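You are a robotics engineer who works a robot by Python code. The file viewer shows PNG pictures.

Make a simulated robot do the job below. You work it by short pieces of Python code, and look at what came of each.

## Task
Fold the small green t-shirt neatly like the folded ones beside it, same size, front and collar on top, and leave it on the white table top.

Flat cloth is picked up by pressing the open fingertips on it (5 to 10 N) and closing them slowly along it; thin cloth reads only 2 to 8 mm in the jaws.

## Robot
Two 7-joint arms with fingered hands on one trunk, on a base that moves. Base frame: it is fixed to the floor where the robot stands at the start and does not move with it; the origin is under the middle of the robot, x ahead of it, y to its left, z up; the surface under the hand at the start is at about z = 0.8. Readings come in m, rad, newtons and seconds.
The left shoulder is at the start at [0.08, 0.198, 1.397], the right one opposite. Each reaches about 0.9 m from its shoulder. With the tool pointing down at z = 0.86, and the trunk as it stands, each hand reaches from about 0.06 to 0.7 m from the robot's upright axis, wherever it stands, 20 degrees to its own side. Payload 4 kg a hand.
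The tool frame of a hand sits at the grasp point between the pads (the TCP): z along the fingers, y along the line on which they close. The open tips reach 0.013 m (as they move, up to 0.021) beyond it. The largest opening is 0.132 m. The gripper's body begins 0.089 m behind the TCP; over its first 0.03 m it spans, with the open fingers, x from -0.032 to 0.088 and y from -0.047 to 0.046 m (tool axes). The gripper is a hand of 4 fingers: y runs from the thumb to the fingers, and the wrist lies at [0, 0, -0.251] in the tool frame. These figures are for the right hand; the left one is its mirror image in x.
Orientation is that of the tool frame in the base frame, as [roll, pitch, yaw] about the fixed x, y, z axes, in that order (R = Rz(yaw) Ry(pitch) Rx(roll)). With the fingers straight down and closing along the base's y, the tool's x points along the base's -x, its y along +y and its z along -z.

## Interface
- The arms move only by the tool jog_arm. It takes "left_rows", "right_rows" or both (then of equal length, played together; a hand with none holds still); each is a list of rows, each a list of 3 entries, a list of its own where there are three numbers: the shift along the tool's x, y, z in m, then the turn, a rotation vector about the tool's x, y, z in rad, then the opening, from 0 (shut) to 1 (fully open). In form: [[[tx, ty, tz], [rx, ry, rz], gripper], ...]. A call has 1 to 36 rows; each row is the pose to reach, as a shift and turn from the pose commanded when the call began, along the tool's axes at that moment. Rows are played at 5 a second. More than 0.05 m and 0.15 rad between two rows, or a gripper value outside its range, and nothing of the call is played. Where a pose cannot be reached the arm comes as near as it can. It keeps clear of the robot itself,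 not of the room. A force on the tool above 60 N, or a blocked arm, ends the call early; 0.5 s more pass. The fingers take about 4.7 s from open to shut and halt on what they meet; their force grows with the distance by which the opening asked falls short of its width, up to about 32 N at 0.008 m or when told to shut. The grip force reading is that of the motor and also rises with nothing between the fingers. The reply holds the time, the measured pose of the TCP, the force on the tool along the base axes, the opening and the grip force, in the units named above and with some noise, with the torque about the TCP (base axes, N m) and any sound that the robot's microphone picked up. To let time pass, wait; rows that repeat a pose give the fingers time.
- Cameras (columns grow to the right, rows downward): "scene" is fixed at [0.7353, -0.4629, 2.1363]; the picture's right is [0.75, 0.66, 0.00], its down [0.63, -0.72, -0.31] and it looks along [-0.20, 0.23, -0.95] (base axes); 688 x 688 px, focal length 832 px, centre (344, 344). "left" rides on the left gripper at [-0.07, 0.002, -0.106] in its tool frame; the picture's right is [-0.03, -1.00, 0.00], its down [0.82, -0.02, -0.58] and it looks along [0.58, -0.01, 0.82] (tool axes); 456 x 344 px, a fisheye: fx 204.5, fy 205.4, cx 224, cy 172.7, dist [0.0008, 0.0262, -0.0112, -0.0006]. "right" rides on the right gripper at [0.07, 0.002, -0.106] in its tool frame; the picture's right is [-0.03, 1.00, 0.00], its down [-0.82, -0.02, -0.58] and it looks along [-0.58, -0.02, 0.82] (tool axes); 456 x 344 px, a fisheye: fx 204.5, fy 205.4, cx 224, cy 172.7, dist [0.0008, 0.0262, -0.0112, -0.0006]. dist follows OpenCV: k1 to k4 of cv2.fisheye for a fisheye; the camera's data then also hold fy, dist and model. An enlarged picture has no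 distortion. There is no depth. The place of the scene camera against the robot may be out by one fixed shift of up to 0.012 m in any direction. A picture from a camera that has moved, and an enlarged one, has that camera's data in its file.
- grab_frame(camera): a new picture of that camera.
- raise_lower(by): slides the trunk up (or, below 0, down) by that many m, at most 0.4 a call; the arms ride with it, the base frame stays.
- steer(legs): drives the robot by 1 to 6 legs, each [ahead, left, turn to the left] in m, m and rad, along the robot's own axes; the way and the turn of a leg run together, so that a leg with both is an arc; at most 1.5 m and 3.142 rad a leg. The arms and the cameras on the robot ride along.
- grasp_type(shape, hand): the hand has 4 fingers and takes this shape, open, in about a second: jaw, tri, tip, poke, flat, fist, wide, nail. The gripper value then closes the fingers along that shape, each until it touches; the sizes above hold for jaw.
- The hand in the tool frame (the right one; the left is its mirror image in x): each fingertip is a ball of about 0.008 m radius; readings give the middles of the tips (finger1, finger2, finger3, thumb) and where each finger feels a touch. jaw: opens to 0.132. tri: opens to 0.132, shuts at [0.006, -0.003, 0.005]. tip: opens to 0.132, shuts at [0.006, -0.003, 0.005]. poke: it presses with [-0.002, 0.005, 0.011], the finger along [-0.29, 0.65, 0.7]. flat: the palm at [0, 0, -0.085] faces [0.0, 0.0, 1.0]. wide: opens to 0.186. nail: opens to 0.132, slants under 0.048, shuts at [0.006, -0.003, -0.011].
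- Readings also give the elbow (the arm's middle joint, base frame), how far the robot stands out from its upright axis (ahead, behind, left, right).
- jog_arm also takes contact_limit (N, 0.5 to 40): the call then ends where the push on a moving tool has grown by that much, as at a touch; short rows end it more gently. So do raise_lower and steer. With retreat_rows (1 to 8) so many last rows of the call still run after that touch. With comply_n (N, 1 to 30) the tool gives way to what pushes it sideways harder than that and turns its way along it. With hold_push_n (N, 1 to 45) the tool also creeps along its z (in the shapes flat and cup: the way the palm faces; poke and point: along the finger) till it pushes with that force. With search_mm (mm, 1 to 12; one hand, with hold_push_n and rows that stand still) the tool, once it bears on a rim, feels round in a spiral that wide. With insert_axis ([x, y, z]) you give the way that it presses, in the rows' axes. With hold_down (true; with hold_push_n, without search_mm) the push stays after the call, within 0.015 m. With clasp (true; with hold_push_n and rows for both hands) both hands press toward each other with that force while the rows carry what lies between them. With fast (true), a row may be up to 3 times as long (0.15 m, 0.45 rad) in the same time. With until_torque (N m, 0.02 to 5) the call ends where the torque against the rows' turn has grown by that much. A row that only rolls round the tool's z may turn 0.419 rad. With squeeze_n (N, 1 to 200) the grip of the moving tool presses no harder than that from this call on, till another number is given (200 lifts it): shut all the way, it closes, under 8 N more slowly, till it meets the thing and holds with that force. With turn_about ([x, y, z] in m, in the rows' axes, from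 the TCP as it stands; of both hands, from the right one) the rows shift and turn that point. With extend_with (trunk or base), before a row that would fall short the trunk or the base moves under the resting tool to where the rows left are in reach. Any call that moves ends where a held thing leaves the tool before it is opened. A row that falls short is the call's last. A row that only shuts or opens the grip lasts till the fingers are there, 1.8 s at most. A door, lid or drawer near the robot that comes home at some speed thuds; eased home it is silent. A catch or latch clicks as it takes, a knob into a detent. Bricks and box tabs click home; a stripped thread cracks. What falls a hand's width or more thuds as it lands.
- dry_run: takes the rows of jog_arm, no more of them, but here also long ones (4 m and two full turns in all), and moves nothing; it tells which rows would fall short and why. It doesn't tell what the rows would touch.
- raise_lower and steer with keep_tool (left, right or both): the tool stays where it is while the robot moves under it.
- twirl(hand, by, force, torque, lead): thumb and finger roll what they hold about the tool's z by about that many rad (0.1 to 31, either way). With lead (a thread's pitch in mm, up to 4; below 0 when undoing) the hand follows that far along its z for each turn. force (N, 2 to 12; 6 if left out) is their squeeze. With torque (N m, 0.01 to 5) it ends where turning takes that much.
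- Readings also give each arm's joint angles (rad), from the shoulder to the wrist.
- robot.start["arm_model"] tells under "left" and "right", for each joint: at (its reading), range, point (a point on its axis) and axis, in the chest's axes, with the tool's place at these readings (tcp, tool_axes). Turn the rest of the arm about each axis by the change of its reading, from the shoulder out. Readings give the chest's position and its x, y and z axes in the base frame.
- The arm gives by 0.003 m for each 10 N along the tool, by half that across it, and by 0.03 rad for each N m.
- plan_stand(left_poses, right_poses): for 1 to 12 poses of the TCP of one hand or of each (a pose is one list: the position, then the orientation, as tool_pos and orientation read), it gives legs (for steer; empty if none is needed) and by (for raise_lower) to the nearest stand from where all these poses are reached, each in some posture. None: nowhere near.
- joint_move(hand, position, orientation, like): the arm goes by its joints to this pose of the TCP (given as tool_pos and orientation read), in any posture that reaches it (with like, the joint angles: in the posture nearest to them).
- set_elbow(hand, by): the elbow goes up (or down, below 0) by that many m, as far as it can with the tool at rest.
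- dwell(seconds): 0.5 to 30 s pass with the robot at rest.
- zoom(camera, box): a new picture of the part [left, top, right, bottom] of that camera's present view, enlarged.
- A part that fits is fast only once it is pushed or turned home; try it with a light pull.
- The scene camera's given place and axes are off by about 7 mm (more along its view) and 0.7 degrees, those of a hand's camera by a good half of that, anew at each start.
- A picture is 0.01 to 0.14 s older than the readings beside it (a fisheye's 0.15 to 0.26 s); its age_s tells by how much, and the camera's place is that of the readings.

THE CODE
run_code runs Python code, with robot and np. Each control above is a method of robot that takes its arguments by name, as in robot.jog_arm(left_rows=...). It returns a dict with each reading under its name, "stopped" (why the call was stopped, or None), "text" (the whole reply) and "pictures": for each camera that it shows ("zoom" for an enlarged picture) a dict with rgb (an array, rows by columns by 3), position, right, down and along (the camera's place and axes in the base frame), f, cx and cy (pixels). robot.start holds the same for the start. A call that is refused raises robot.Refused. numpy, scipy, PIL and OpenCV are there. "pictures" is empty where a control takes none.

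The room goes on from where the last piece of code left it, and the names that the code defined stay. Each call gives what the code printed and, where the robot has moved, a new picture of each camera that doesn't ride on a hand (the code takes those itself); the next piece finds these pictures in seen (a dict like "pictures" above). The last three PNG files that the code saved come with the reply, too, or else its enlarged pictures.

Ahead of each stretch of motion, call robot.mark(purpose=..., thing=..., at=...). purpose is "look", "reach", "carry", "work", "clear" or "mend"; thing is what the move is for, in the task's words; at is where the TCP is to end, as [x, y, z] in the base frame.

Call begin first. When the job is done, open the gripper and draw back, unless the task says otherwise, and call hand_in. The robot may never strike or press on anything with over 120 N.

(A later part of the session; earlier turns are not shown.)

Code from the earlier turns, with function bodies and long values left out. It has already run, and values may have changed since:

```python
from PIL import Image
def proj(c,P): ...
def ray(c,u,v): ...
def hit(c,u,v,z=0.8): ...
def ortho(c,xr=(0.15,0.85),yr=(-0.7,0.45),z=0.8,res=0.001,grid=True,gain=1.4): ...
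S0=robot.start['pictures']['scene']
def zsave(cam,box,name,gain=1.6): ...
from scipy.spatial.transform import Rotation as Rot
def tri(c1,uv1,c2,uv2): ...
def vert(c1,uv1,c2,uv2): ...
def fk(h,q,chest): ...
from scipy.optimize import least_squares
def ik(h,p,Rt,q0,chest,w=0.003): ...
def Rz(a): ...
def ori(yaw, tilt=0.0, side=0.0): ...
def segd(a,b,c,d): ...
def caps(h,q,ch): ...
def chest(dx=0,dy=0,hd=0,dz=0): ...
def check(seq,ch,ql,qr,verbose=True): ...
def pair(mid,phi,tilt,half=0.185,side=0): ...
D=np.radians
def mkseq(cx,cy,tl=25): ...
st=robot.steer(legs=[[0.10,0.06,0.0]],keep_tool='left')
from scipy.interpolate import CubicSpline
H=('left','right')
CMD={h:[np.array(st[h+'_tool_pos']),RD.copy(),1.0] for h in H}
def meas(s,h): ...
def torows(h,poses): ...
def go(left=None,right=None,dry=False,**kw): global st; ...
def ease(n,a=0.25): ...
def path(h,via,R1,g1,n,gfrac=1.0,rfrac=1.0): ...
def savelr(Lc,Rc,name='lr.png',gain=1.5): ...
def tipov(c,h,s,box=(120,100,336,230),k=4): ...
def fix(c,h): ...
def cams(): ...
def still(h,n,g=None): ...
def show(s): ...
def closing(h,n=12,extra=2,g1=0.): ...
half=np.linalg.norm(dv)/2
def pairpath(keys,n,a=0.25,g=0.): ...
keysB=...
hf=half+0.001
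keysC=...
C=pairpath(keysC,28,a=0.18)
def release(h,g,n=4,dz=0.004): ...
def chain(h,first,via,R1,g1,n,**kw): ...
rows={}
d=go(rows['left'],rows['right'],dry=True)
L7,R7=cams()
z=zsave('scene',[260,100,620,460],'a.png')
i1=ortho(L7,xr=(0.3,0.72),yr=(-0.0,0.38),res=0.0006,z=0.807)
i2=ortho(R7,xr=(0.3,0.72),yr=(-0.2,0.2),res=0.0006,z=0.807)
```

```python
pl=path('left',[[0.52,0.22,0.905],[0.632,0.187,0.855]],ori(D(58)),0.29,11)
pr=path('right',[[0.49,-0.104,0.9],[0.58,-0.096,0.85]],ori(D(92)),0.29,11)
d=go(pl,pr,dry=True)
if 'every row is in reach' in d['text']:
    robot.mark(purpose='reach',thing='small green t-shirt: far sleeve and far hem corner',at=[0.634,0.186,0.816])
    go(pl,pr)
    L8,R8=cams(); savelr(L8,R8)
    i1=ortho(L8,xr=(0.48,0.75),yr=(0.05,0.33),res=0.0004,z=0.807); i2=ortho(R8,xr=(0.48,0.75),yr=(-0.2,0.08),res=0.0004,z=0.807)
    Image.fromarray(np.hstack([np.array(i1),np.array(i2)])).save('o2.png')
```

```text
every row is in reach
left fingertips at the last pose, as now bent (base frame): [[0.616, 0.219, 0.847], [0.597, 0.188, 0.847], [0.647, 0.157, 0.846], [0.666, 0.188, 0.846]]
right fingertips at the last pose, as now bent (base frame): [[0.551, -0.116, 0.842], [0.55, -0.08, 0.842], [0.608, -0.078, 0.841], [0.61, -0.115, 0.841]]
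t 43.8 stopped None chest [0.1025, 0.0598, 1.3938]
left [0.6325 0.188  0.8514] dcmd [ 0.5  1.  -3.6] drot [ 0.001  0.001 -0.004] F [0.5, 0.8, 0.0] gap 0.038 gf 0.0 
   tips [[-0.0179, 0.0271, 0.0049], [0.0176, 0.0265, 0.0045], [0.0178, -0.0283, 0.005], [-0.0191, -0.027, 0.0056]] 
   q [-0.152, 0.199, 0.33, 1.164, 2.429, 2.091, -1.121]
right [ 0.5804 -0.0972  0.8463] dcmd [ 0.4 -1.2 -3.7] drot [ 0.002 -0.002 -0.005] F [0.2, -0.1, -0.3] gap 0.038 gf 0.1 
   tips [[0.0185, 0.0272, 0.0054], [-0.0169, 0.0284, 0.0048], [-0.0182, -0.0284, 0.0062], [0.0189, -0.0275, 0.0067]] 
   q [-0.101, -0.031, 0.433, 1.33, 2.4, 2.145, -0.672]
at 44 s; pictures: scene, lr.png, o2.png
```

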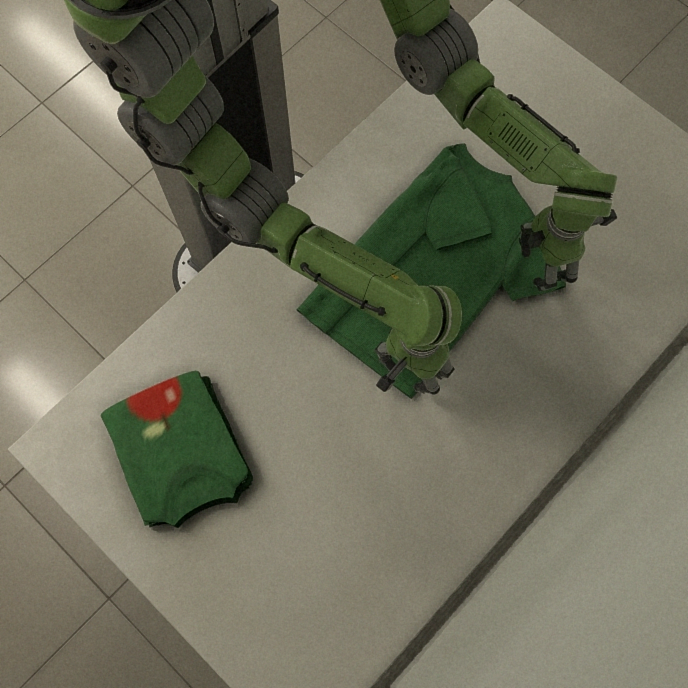

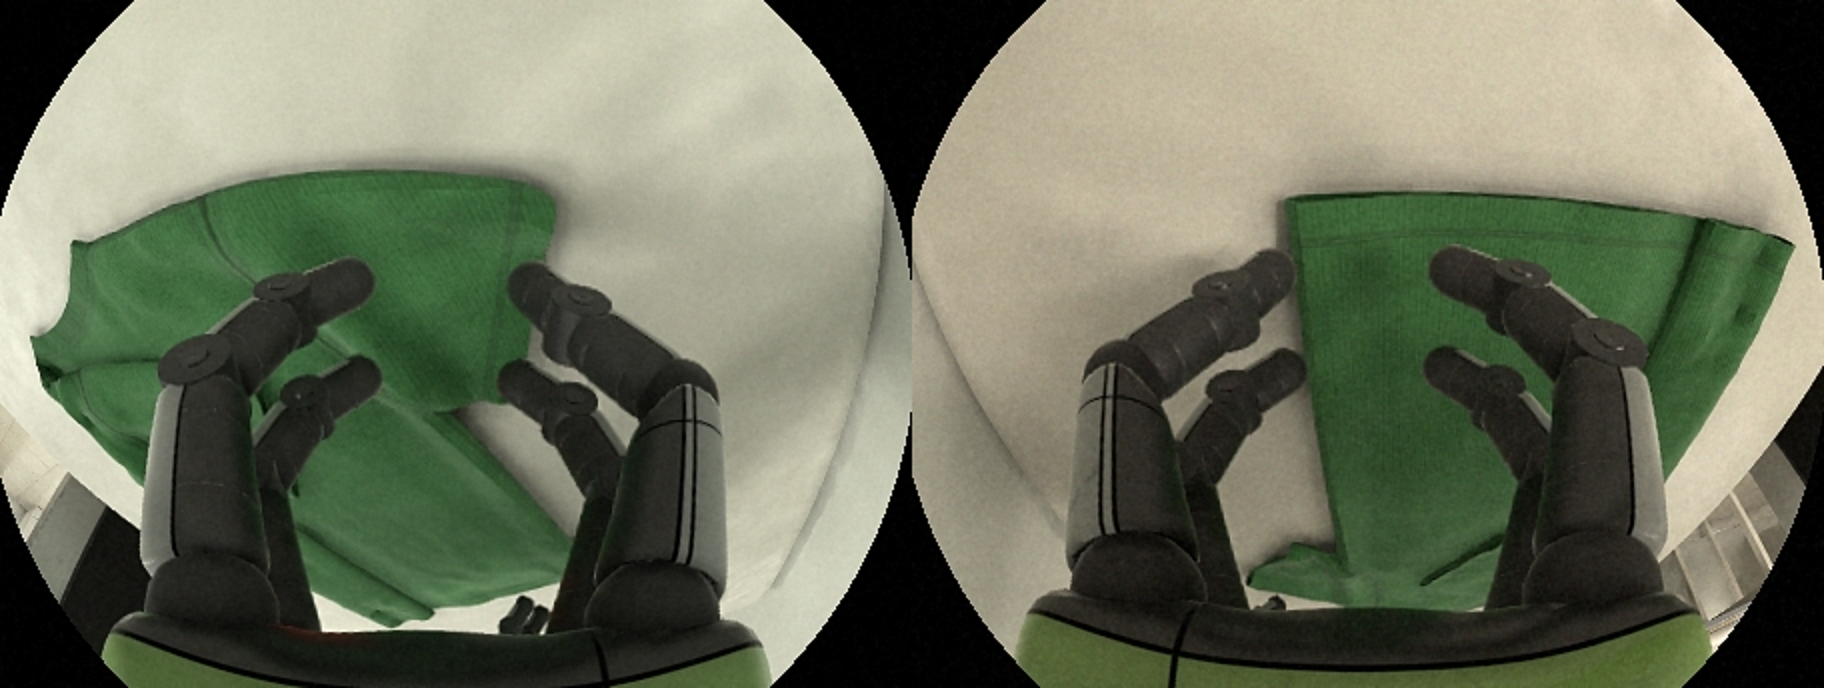

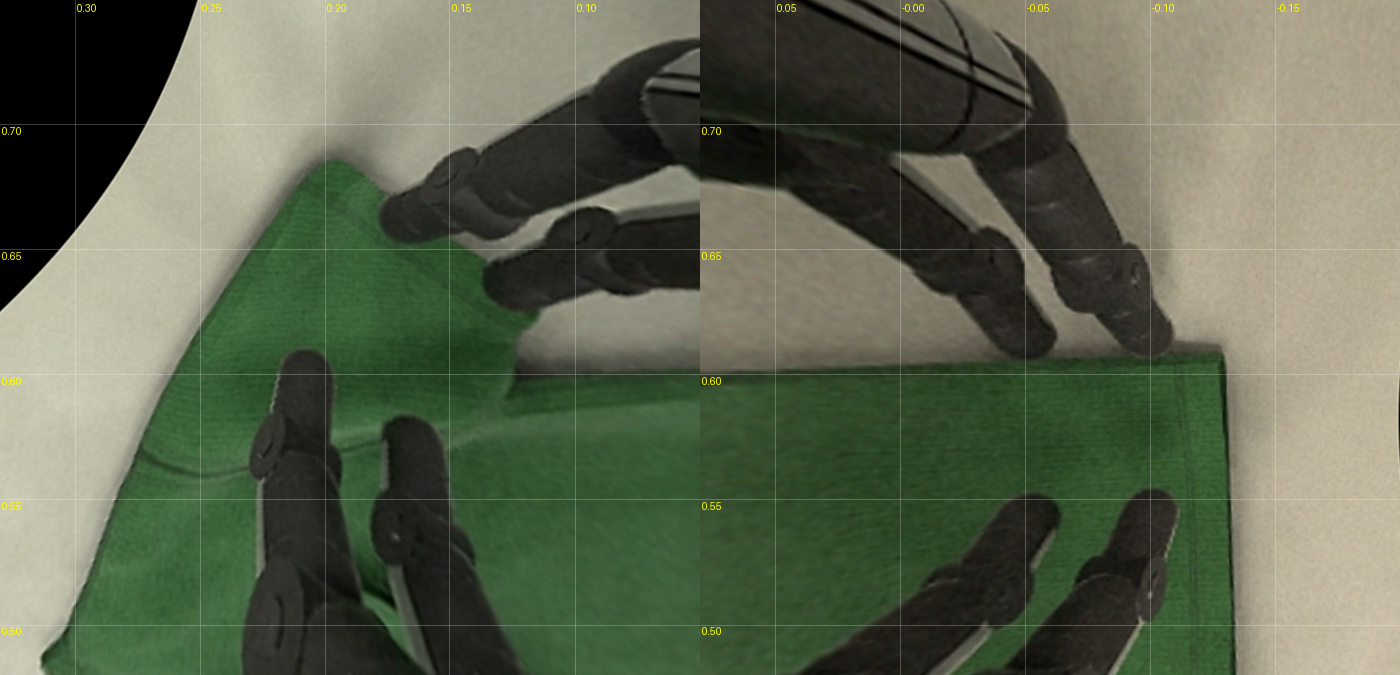

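```python
def sync():
    for h in H: CMD[h][0]=meas(st,h)[0]
sync()
go(path('left',[[0.634,0.186,0.819]],CMD['left'][1],0.29,3),path('right',[[0.575,-0.096,0.819]],CMD['right'][1],0.29,3))
go(still('left',8),still('right',8),hold_push_n=8)
L9,R9=cams(); savelr(L9,R9)
```

```text
t 45.5 stopped None chest [0.103, 0.0598, 1.3938]
left [0.6331 0.1853 0.8189] dcmd [-0.9 -0.7 -0.1] drot [ 0.     0.004 -0.004] F [1.4, 0.8, 2.8] gap 0.038 gf 0.0 
   tips [[-0.0179, 0.0271, 0.0049], [0.0176, 0.0265, 0.0045], [0.0178, -0.0283, 0.005], [-0.0191, -0.027, 0.0056]] 
   q [-0.157, 0.241, 0.253, 1.103, 2.506, 1.948, -1.038]
right [ 0.5747 -0.0958  0.8189] dcmd [-0.3  0.2 -0.1] drot [ 0.002 -0.    -0.005] F [1.1, -0.5, -0.1] gap 0.038 gf 0.0 
   tips [[0.0185, 0.0272, 0.0054], [-0.0169, 0.0284, 0.0048], [-0.0182, -0.0284, 0.0062], [0.0189, -0.0275, 0.0067]] 
   q [-0.106, -0.023, 0.374, 1.307, 2.463, 2.035, -0.604]
t 47.7 stopped None chest [0.1011, 0.0598, 1.3938]
left [0.6335 0.1856 0.8161] dcmd [-0.5 -0.4 -2.9] drot [ 0.001  0.001 -0.004] F [-0.6, 0.1, 8.3] gap 0.0398 gf 0.1 
   tips [[-0.0179, 0.0271, 0.0049], [0.0176, 0.0265, 0.0045], [0.0186, -0.0269, 0.005], [-0.0187, -0.0274, 0.0051]] 
   q [-0.155, 0.251, 0.243, 1.091, 2.517, 1.929, -1.03]
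right [ 0.5748 -0.0954  0.8156] dcmd [-0.2  0.6 -3.4] drot [ 0.002 -0.    -0.005] F [-0.1, 0.2, 6.7] gap 0.0403 gf 0.1 
   tips [[0.0185, 0.0272, 0.0054], [-0.0181, 0.0264, 0.0047], [-0.0172, -0.0275, 0.005], [0.0181, -0.0264, 0.0054]] 
   q [-0.106, -0.01, 0.363, 1.295, 2.471, 2.018, -0.595]
  * left_mean force : [0.08, 0.26, 6.08]
  * right_mean force : [-0.48, 0.37, 6.91]
at 48 s; pictures: scene, lr.png
```

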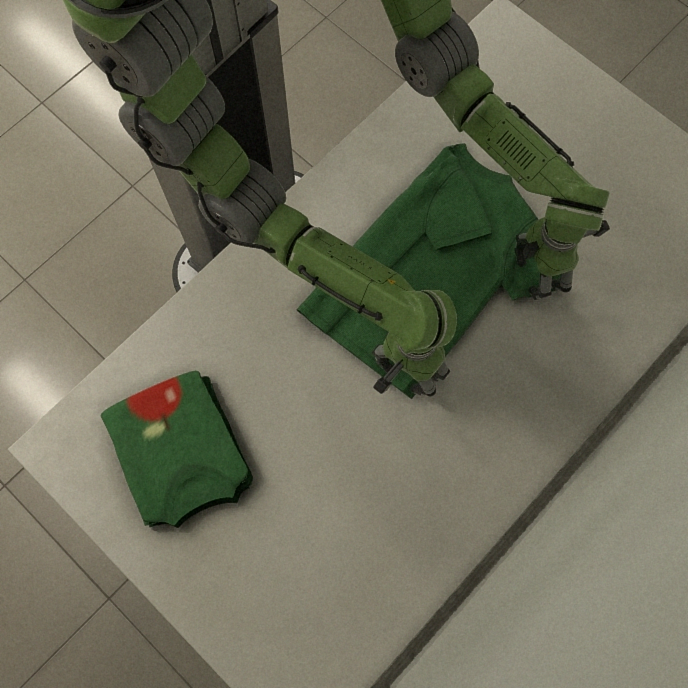

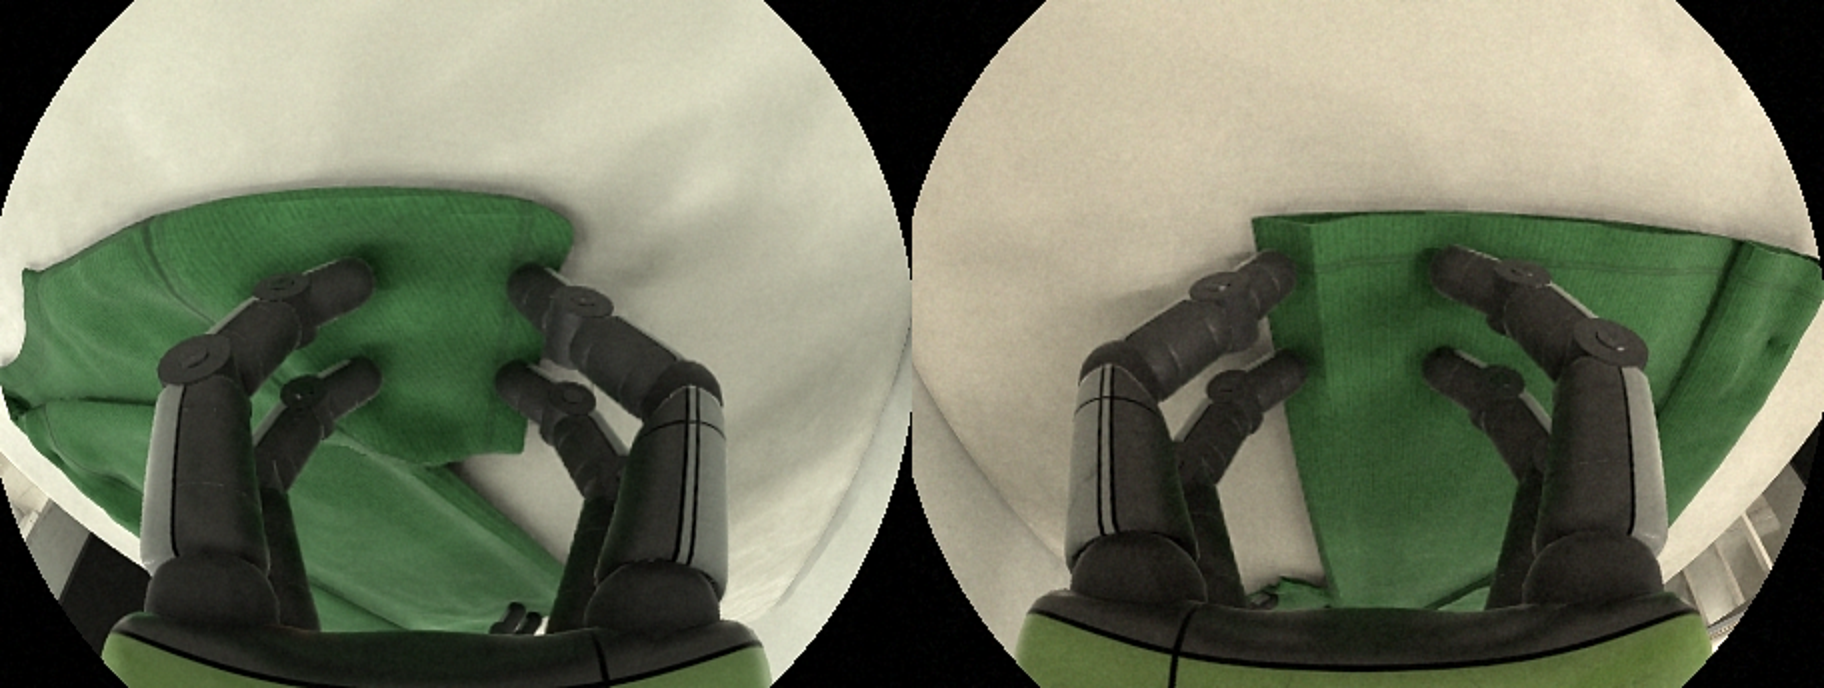

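```python
def closing_shift(h,dv,n=12,extra=3):
    p,R,g=CMD[h]; return [(p+np.array(dv)*min(1,(i+1)/n),R,g*(1-min(1,(i+1)/n))) for i in range(n+extra)]
go(closing_shift('left',0.016*CMD['left'][1][:,1]),closing_shift('right',0.016*CMD['right'][1][:,1]),hold_push_n=8)
L9,R9=cams(); savelr(L9,R9); z=zsave('scene',[260,100,620,460],'a.png')
ortho(z,xr=(0.28,0.8),yr=(-0.25,0.38),res=0.0006,z=0.805).save('o1.png')
```

```text
t 51.1 stopped None chest [0.1015, 0.0598, 1.3938]
left [0.6199 0.194  0.8132] dcmd [-0.  -0.1 -2.9] drot [-0.    -0.    -0.006] F [1.8, -1.4, 7.0] gap 0.0124 gf 32.1 
   tips [[-0.0178, 0.0067, 0.002], [0.0175, 0.0074, 0.0015], [0.0182, -0.0076, 0.0013], [-0.0193, -0.0086, 0.0018]] 
   q [-0.143, 0.187, 0.264, 1.147, 2.508, 1.944, -1.052]
right [ 0.5612 -0.096   0.8121] dcmd [ 2.4 -0.  -3.5] drot [ 0.    -0.009 -0.005] F [2.0, 2.1, 8.0] gap 0.0126 gf 31.9 
   tips [[0.0187, 0.0083, 0.0023], [-0.018, 0.0069, 0.0025], [-0.0186, -0.0076, 0.002], [0.0197, -0.0078, 0.0022]] 
   q [-0.112, -0.065, 0.368, 1.344, 2.475, 2.007, -0.586]
  * left_mean force : [1.37, -1.24, 7.97]
  * right_mean force : [1.74, 1.21, 7.87]
at 51 s; pictures: scene, lr.png, a.png, o1.png
```

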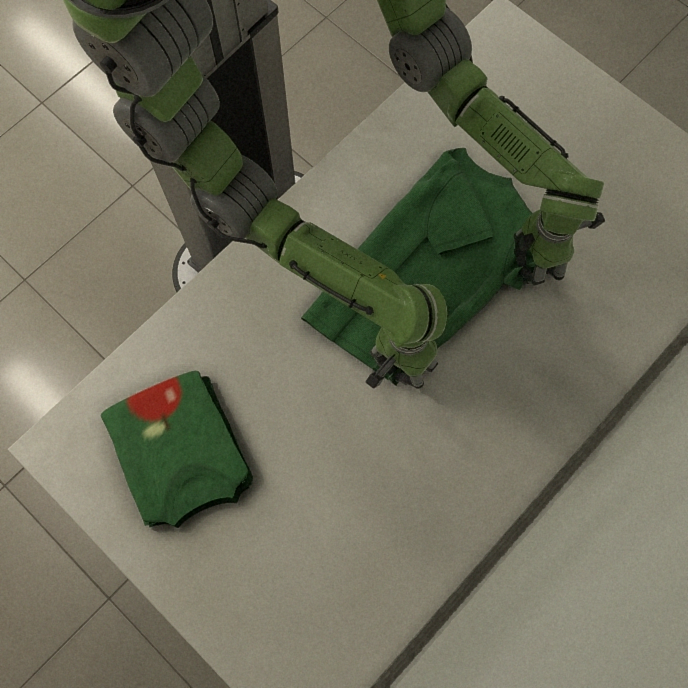

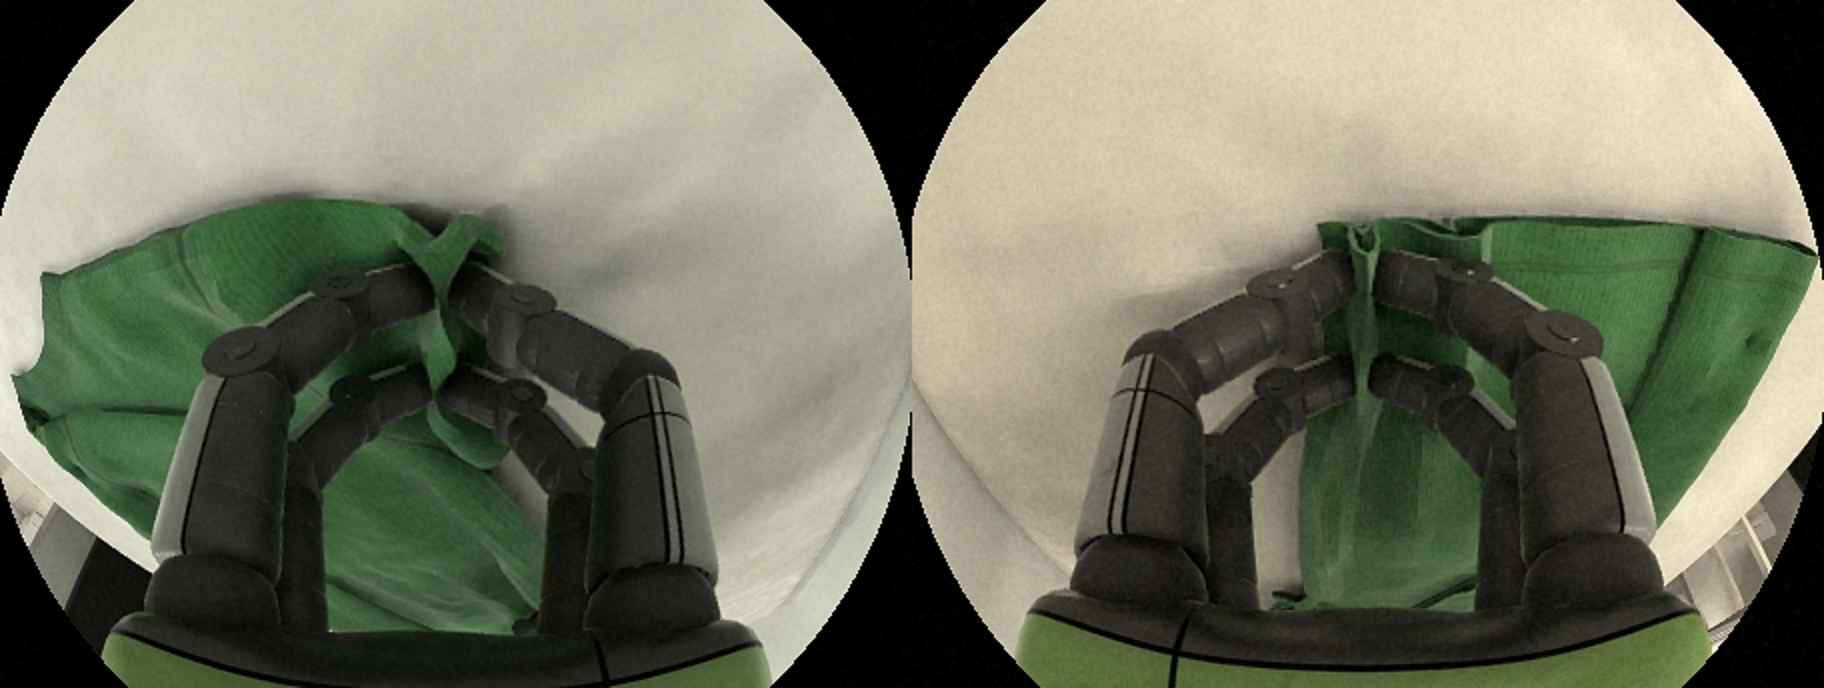

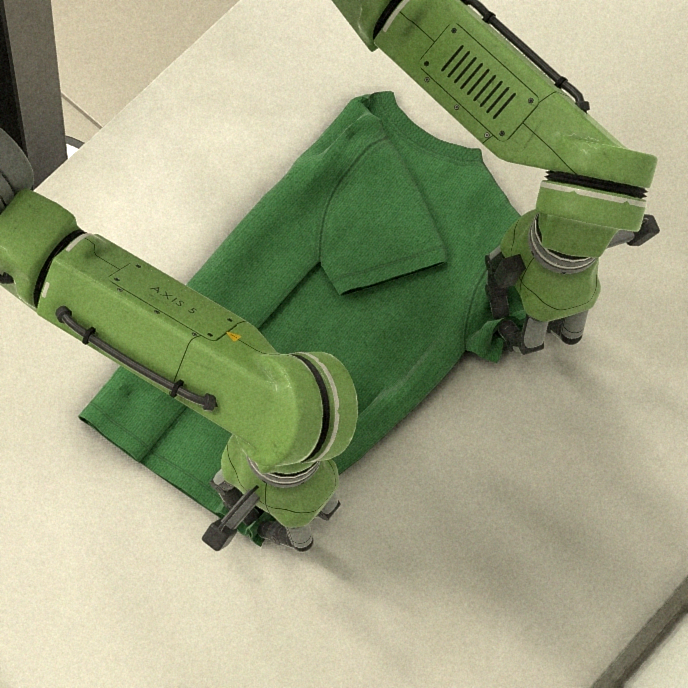

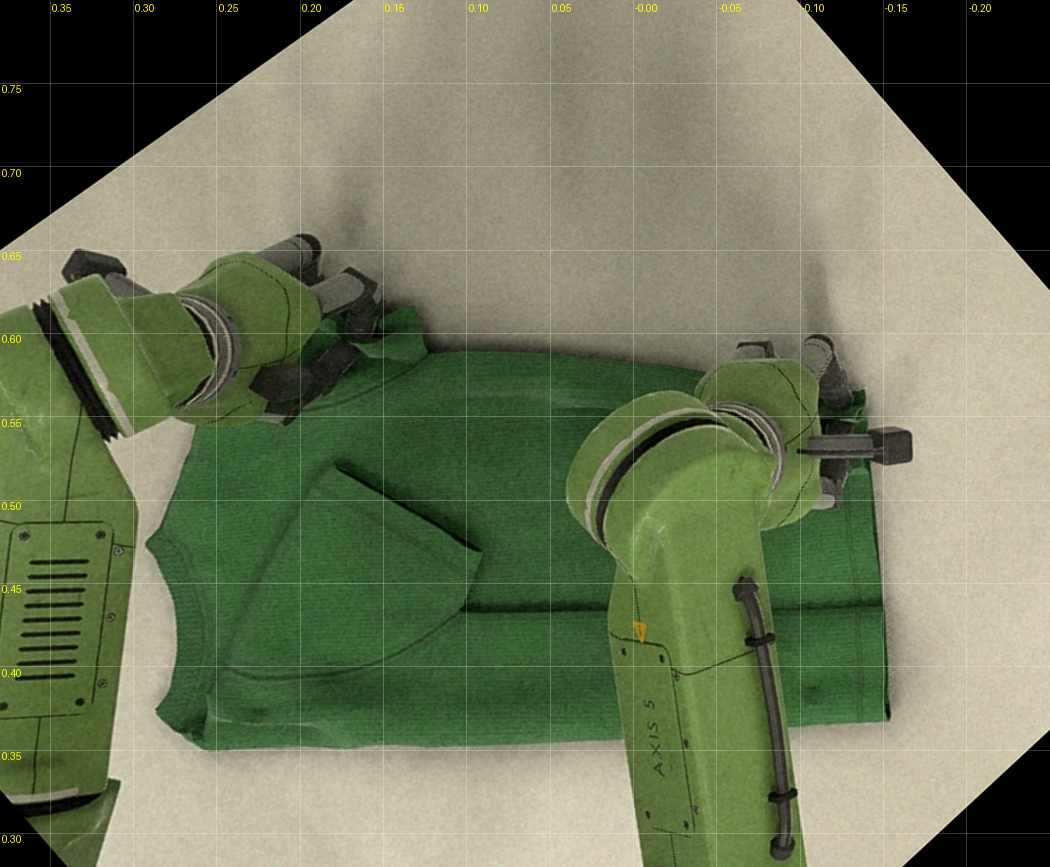

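```python
def keypath(h,keys,n,a=0.25,g=0.):
    K=np.array(keys,float); cs=CubicSpline(np.linspace(0,1,len(K)),K,bc_type='natural')
    return [(cs(s)[:3],ori(*[D(v) for v in cs(s)[3:]]),g) for s in ease(n,a)]
pl=keypath('left',[[*CMD['left'][0],58,0],[0.601,0.192,0.856,70,6],[0.547,0.189,0.879,91,15],[0.496,0.186,0.864,112,24],[0.468,0.184,0.837,122,30]],18)
pr=keypath('right',[[*CMD['right'][0],92,0],[0.559,-0.097,0.834,92,7],[0.547,-0.098,0.847,92,16],[0.532,-0.099,0.843,92,26],[0.521,-0.1,0.832,92,33]],18)
d=go(pl,pr,dry=True)
if 'every row is in reach' in d['text']:
    robot.mark(purpose='work',thing='small green t-shirt: fold the second side and sleeve in',at=[0.468,0.184,0.837])
    go(pl,pr)
    L9,R9=cams(); savelr(L9,R9); z=zsave('scene',[260,100,620,460],'a.png')
    ortho(z,xr=(0.28,0.8),yr=(-0.25,0.38),res=0.0006,z=0.805).save('o1.png')
```

```text
every row is in reach
left fingertips at the last pose, as now bent (base frame): [[0.454, 0.197, 0.83], [0.472, 0.166, 0.829], [0.483, 0.173, 0.837], [0.464, 0.205, 0.837]]
right fingertips at the last pose, as now bent (base frame): [[0.513, -0.118, 0.821], [0.513, -0.082, 0.822], [0.525, -0.082, 0.83], [0.527, -0.119, 0.83]]
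t 55.2 stopped None chest [0.1003, 0.0598, 1.3938]
left [0.4675 0.1843 0.8354] dcmd [-0.5  0.3 -1.6] drot [ 0.     0.004 -0.006] F [1.2, -1.2, 3.7] gap 0.0122 gf 32.2 
   tips [[-0.0178, 0.0067, 0.002], [0.0175, 0.0074, 0.0015], [0.0182, -0.0076, 0.0013], [-0.0179, -0.0094, 0.0023]] 
   q [-0.654, -0.456, 0.218, 1.868, 2.117, 1.742, 0.688]
right [ 0.5183 -0.1002  0.8281] dcmd [-2.7 -0.2 -3.9] drot [ 0.002  0.001 -0.   ] F [1.5, 1.6, 0.2] gap 0.0122 gf 32.0 
   tips [[0.0183, 0.007, 0.0017], [-0.018, 0.0069, 0.0025], [-0.0186, -0.0076, 0.002], [0.0192, -0.0093, 0.0029]] 
   q [-0.161, -0.536, 0.241, 1.855, 2.744, 1.162, -0.168]
at 55 s; pictures: scene, lr.png, a.png, o1.png
```

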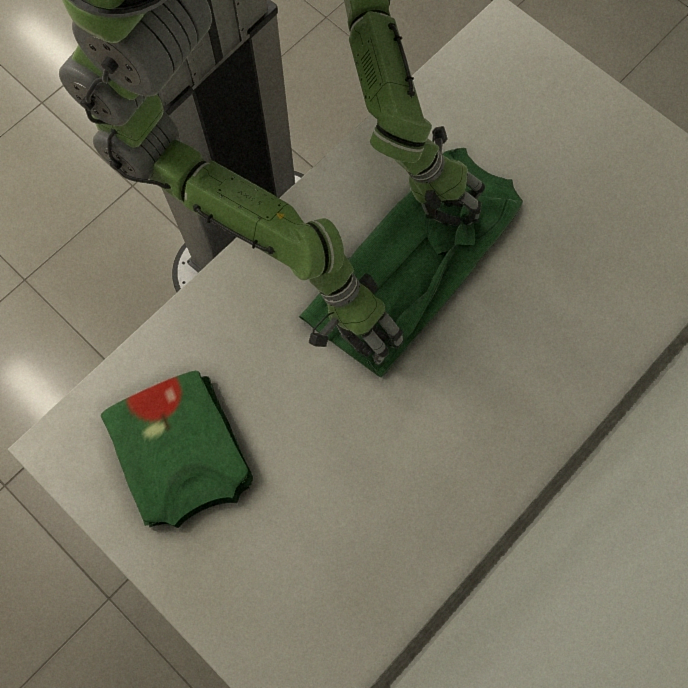

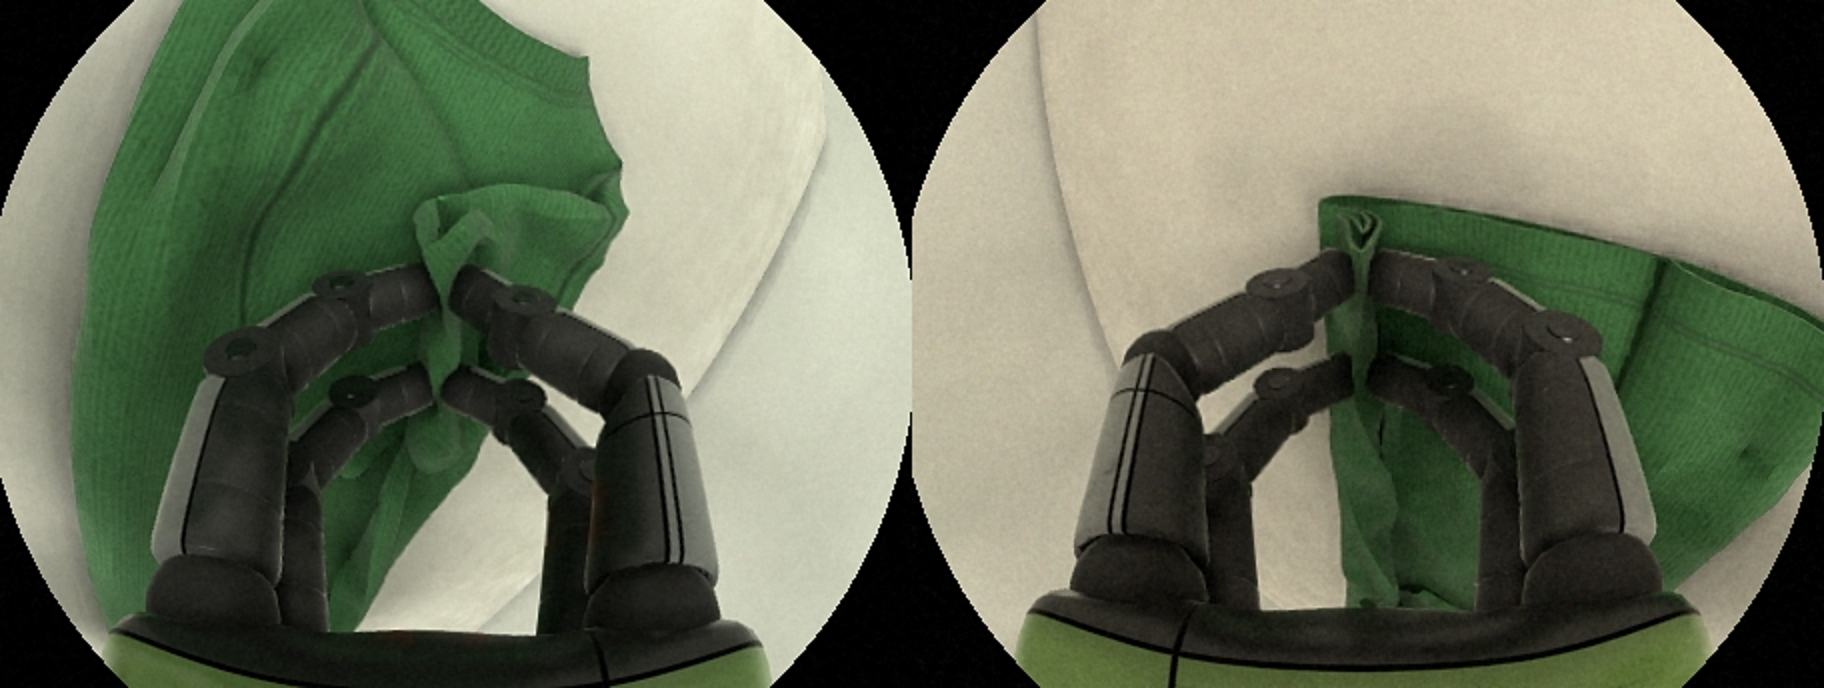

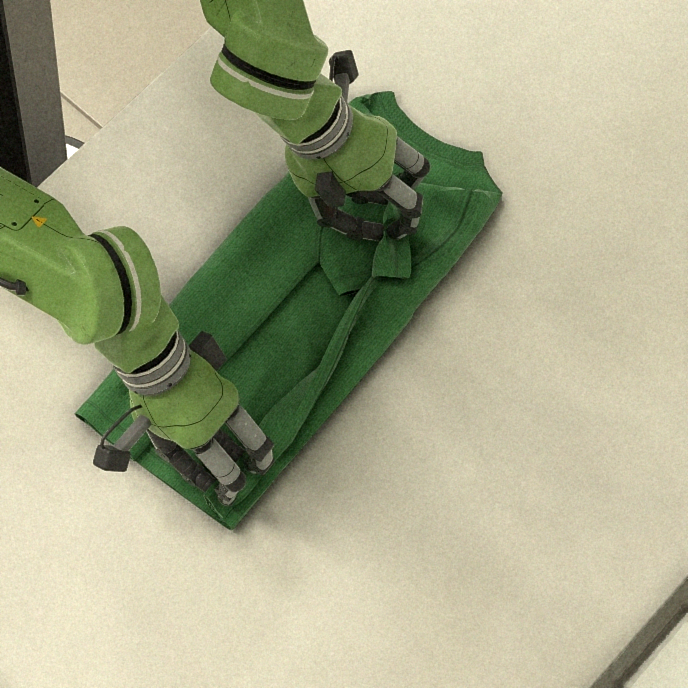

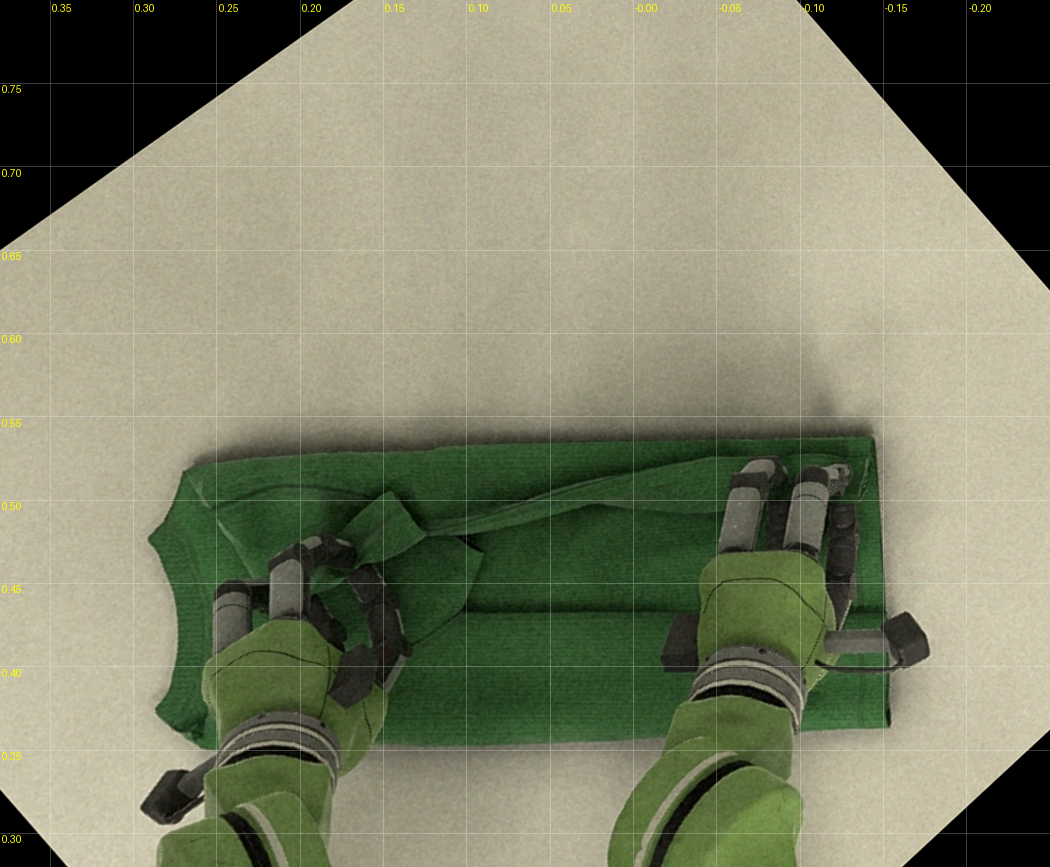

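```python
sync()
def sweep_release(h,phi,t0,pull,g1=0.36,n1=8,n2=8,t1=8,fw=0.03,up=0.085,side=0):
    p,R,_=CMD[h]; nvec=np.array([-np.sin(D(phi)),np.cos(D(phi)),0]); ball=p-0.008*R[:,1]; out=[]
    def tcp(b,R,g): return b+(0.008+g*0.132/2)*R[:,1]
    for i in range(n1):
        s=(i+1)/n1; g=g1*s; Rr=ori(D(phi),D(t0+(t1-t0)*s),D(side)); b=ball+nvec*pull*min(1,2*s)+np.array([0,0,0.005*s])
        out.append((tcp(b,Rr,g1*max(0,s-0.15)/0.85),Rr,g))
    b0=b; cs=CubicSpline([0,0.4,1],[b0,b0+nvec*fw*0.8+[0,0,0.022],b0+nvec*fw+[0,0,up]],bc_type='natural')
    for s in ease(n2):
        out.append((tcp(cs(s),Rr,g1),Rr,g1))
    return out
pl=sweep_release('left',122,30,0.002); pr=sweep_release('right',92,33,0.012)
for a_,b_ in zip(pl,pr): print(a_[0].round(3),b_[0].round(3),round(a_[2],2))
d=go(pl,pr,dry=True)
if 'every row is in reach' in d['text']:
    robot.mark(purpose='clear',thing='small green t-shirt: let go of the second fold',at=pl[-1][0].tolist())
    go(pl,pr)
    L9,R9=cams(); savelr(L9,R9); z=zsave('scene',[260,100,620,460],'a.png')
    ortho(z,xr=(0.28,0.65),yr=(-0.25,0.38),res=0.0006,z=0.805).save('o1.png')
```

```text
[0.467 0.184 0.836] [ 0.515 -0.1    0.829] 0.04
[0.464 0.182 0.836] [ 0.509 -0.101  0.829] 0.09
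[0.461 0.18  0.836] [ 0.503 -0.101  0.829] 0.14
[0.457 0.178 0.836] [ 0.496 -0.101  0.829] 0.18
[0.454 0.176 0.837] [ 0.493 -0.101  0.829] 0.22
[0.451 0.174 0.837] [ 0.489 -0.101  0.83 ] 0.27
[0.448 0.172 0.839] [ 0.485 -0.101  0.831] 0.32
[0.445 0.17  0.84 ] [ 0.482 -0.101  0.833] 0.36
[0.443 0.169 0.841] [ 0.479 -0.102  0.834] 0.36
[0.435 0.164 0.848] [ 0.47  -0.102  0.841] 0.36
[0.427 0.159 0.857] [ 0.46  -0.102  0.85 ] 0.36
[0.422 0.156 0.87 ] [ 0.454 -0.102  0.863] 0.36
[0.419 0.154 0.887] [ 0.451 -0.103  0.88 ] 0.36
[0.419 0.154 0.905] [ 0.451 -0.103  0.898] 0.36
[0.419 0.154 0.921] [ 0.451 -0.103  0.915] 0.36
[0.42  0.154 0.925] [ 0.452 -0.103  0.918] 0.36
every row is in reach
left fingertips at the last pose, as now bent (base frame): [[0.404, 0.166, 0.921], [0.423, 0.135, 0.921], [0.435, 0.143, 0.923], [0.418, 0.175, 0.924]]
right fingertips at the last pose, as now bent (base frame): [[0.446, -0.121, 0.914], [0.444, -0.085, 0.915], [0.459, -0.084, 0.917], [0.462, -0.121, 0.916]]
t 59.0 stopped None chest [0.1005, 0.0597, 1.3938]
left [0.4193 0.1545 0.9246] dcmd [-0.3  0.2 -0.4] drot [-0.001 -0.003  0.   ] F [0.2, 1.2, 0.6] gap 0.0458 gf 0.0 
   tips [[-0.0183, 0.0321, 0.0056], [0.0179, 0.0316, 0.0056], [0.0176, -0.0314, 0.0058], [-0.0176, -0.0327, 0.0059]] 
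   q [-0.525, -0.564, 0.567, 1.981, 2.051, 2.466, 0.077]
right [ 0.4516 -0.1028  0.9175] dcmd [ 0.  -0.3 -0.5] drot [-0.     0.004 -0.002] F [0.8, 1.3, -0.3] gap 0.0455 gf 0.1 
   tips [[0.0177, 0.0325, 0.0055], [-0.0186, 0.0316, 0.0062], [-0.0183, -0.033, 0.0065], [0.019, -0.0309, 0.0055]] 
   q [-0.143, -0.614, 0.632, 1.925, 2.304, 2.272, -0.719]
at 59 s; pictures: scene, lr.png, a.png, o1.png
```

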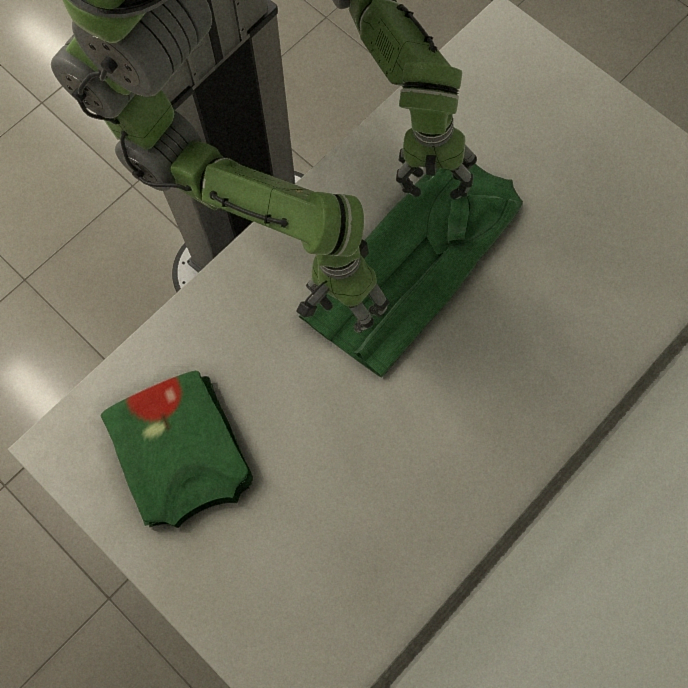

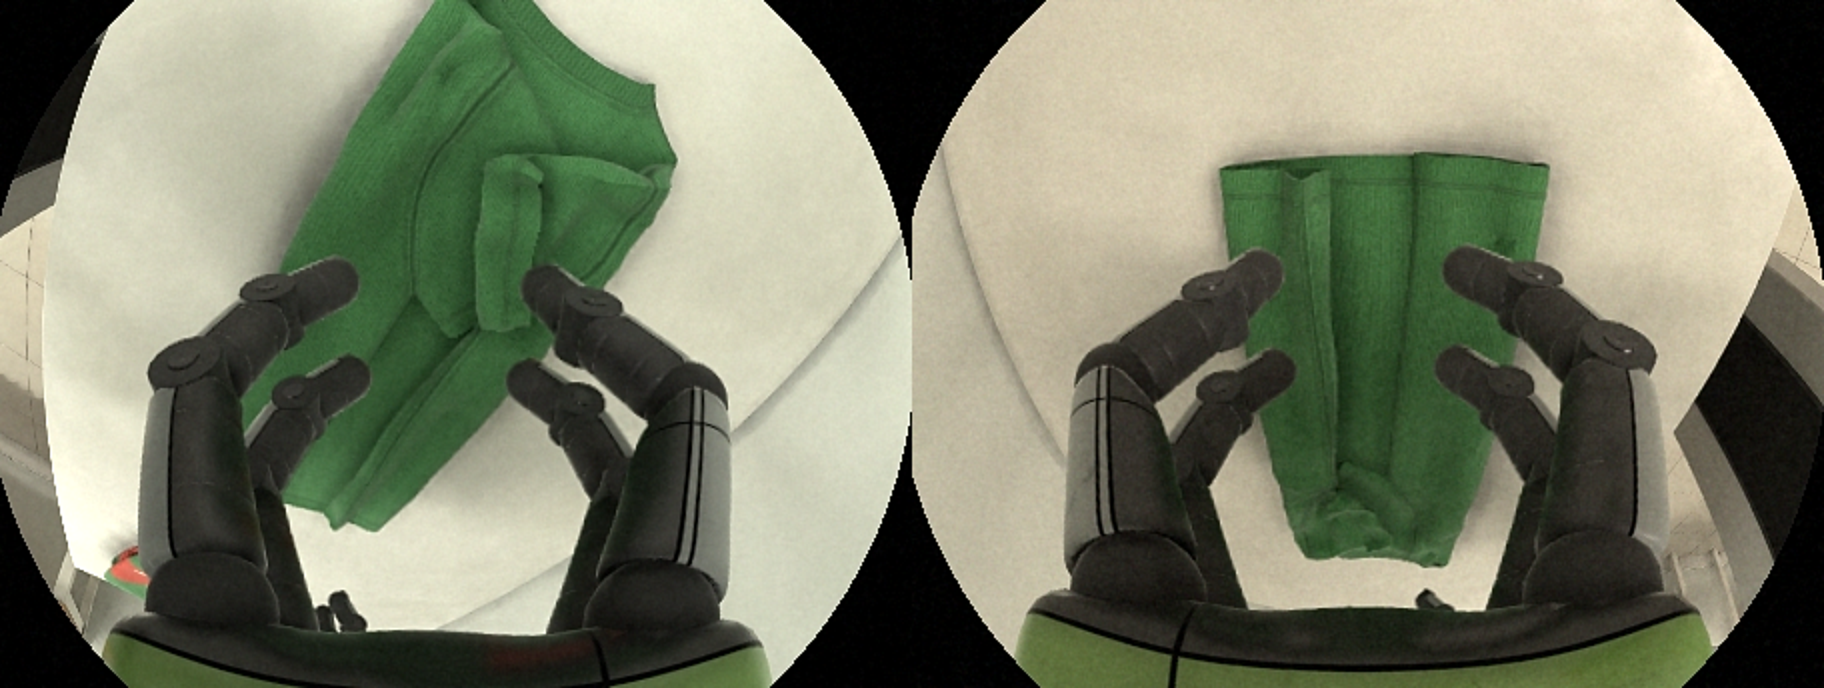

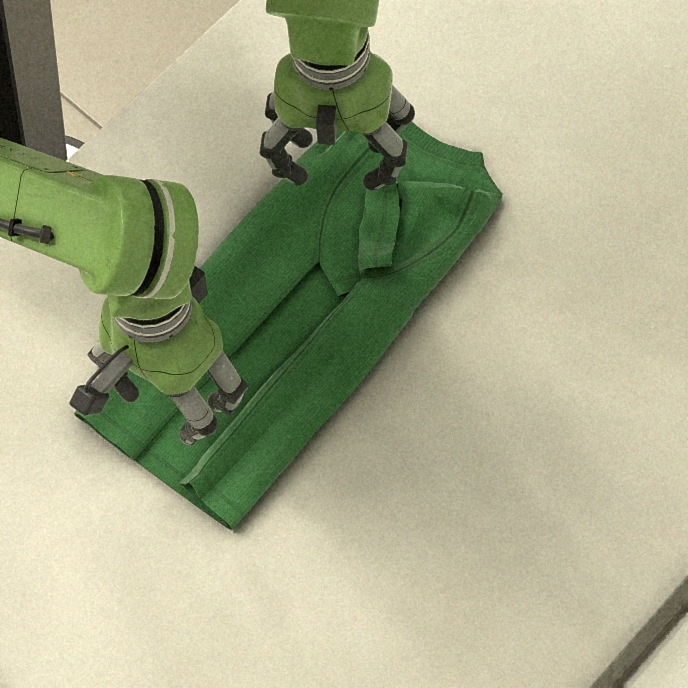

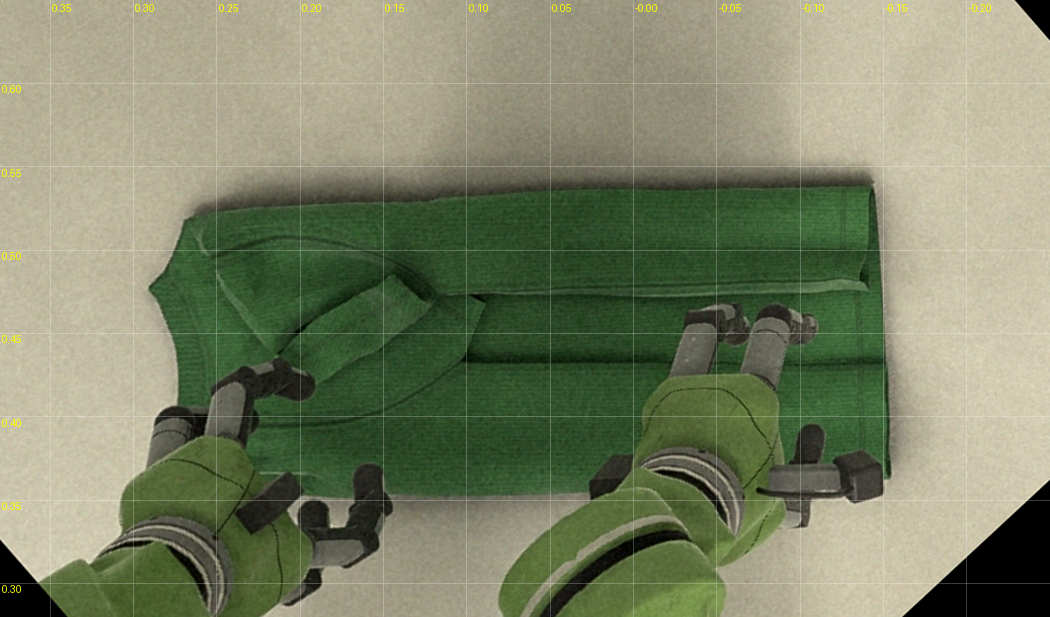

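```python
# refine the scene camera from points also measured with the hand cameras
S7=dict(S0)
obs=[]
def addobs(scene_xy,z_s,true):
    obs.append((proj(S0,[*scene_xy,z_s]),np.array(true)))
addobs((0.2801,-0.0317),0.8,(0.285,-0.017,0.807)); addobs((0.2702,0.3006),0.8,(0.280,0.315,0.807))
addobs((0.7224,0.0922),0.8,(0.736,0.1005,0.811)); addobs((0.7188,0.2002),0.8,(0.734,0.2077,0.81))
addobs((0.599,-0.140),0.805,(0.6085,-0.129,0.807)); addobs((0.470,0.296),0.805,(0.482,0.312,0.808))
addobs((0.352,-0.148),0.805,(0.361,-0.136,0.808)); addobs((0.671,0.187),0.805,(0.684,0.199,0.811))
def camfit(x,c=S0):
    c=dict(c); R=Rot.from_rotvec(x[3:]).as_matrix(); c['position']=c['position']+x[:3]
    for k in('right','down','along'): c[k]=R@c[k]
    return c
f=lambda x:np.r_[np.concatenate([(proj(camfit(x),P)-uv)/1.2 for uv,P in obs]),x[:3]/0.012,x[3:]/0.01]
sol=least_squares(f,np.zeros(6)); XS=sol.x; print(XS.round(4),np.abs(sol.fun[:-6]*1.2).max())
def sz(box,name=None,gain=1.7):
    z=robot.zoom(camera='scene',box=box)['pictures']['zoom']
    if name: Image.fromarray(np.clip(z['rgb']*gain,0,255).astype(np.uint8)).save(name)
    return camfit(XS,z)
a=sz([420,160,535,275],'a.png',2.0)
b=fix(zsave('left',[200,60,330,190],'b.png',1.7),'left')
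ortho(L9,xr=(0.36,0.56),yr=(0.08,0.32),res=0.0003,z=0.83).save('o2.png')
```

```text
[ 0.0097  0.0022  0.0144  0.0028  0.0011 -0.0082] 2.0357742467554374
at 59 s; pictures: a.png, b.png, o2.png
```

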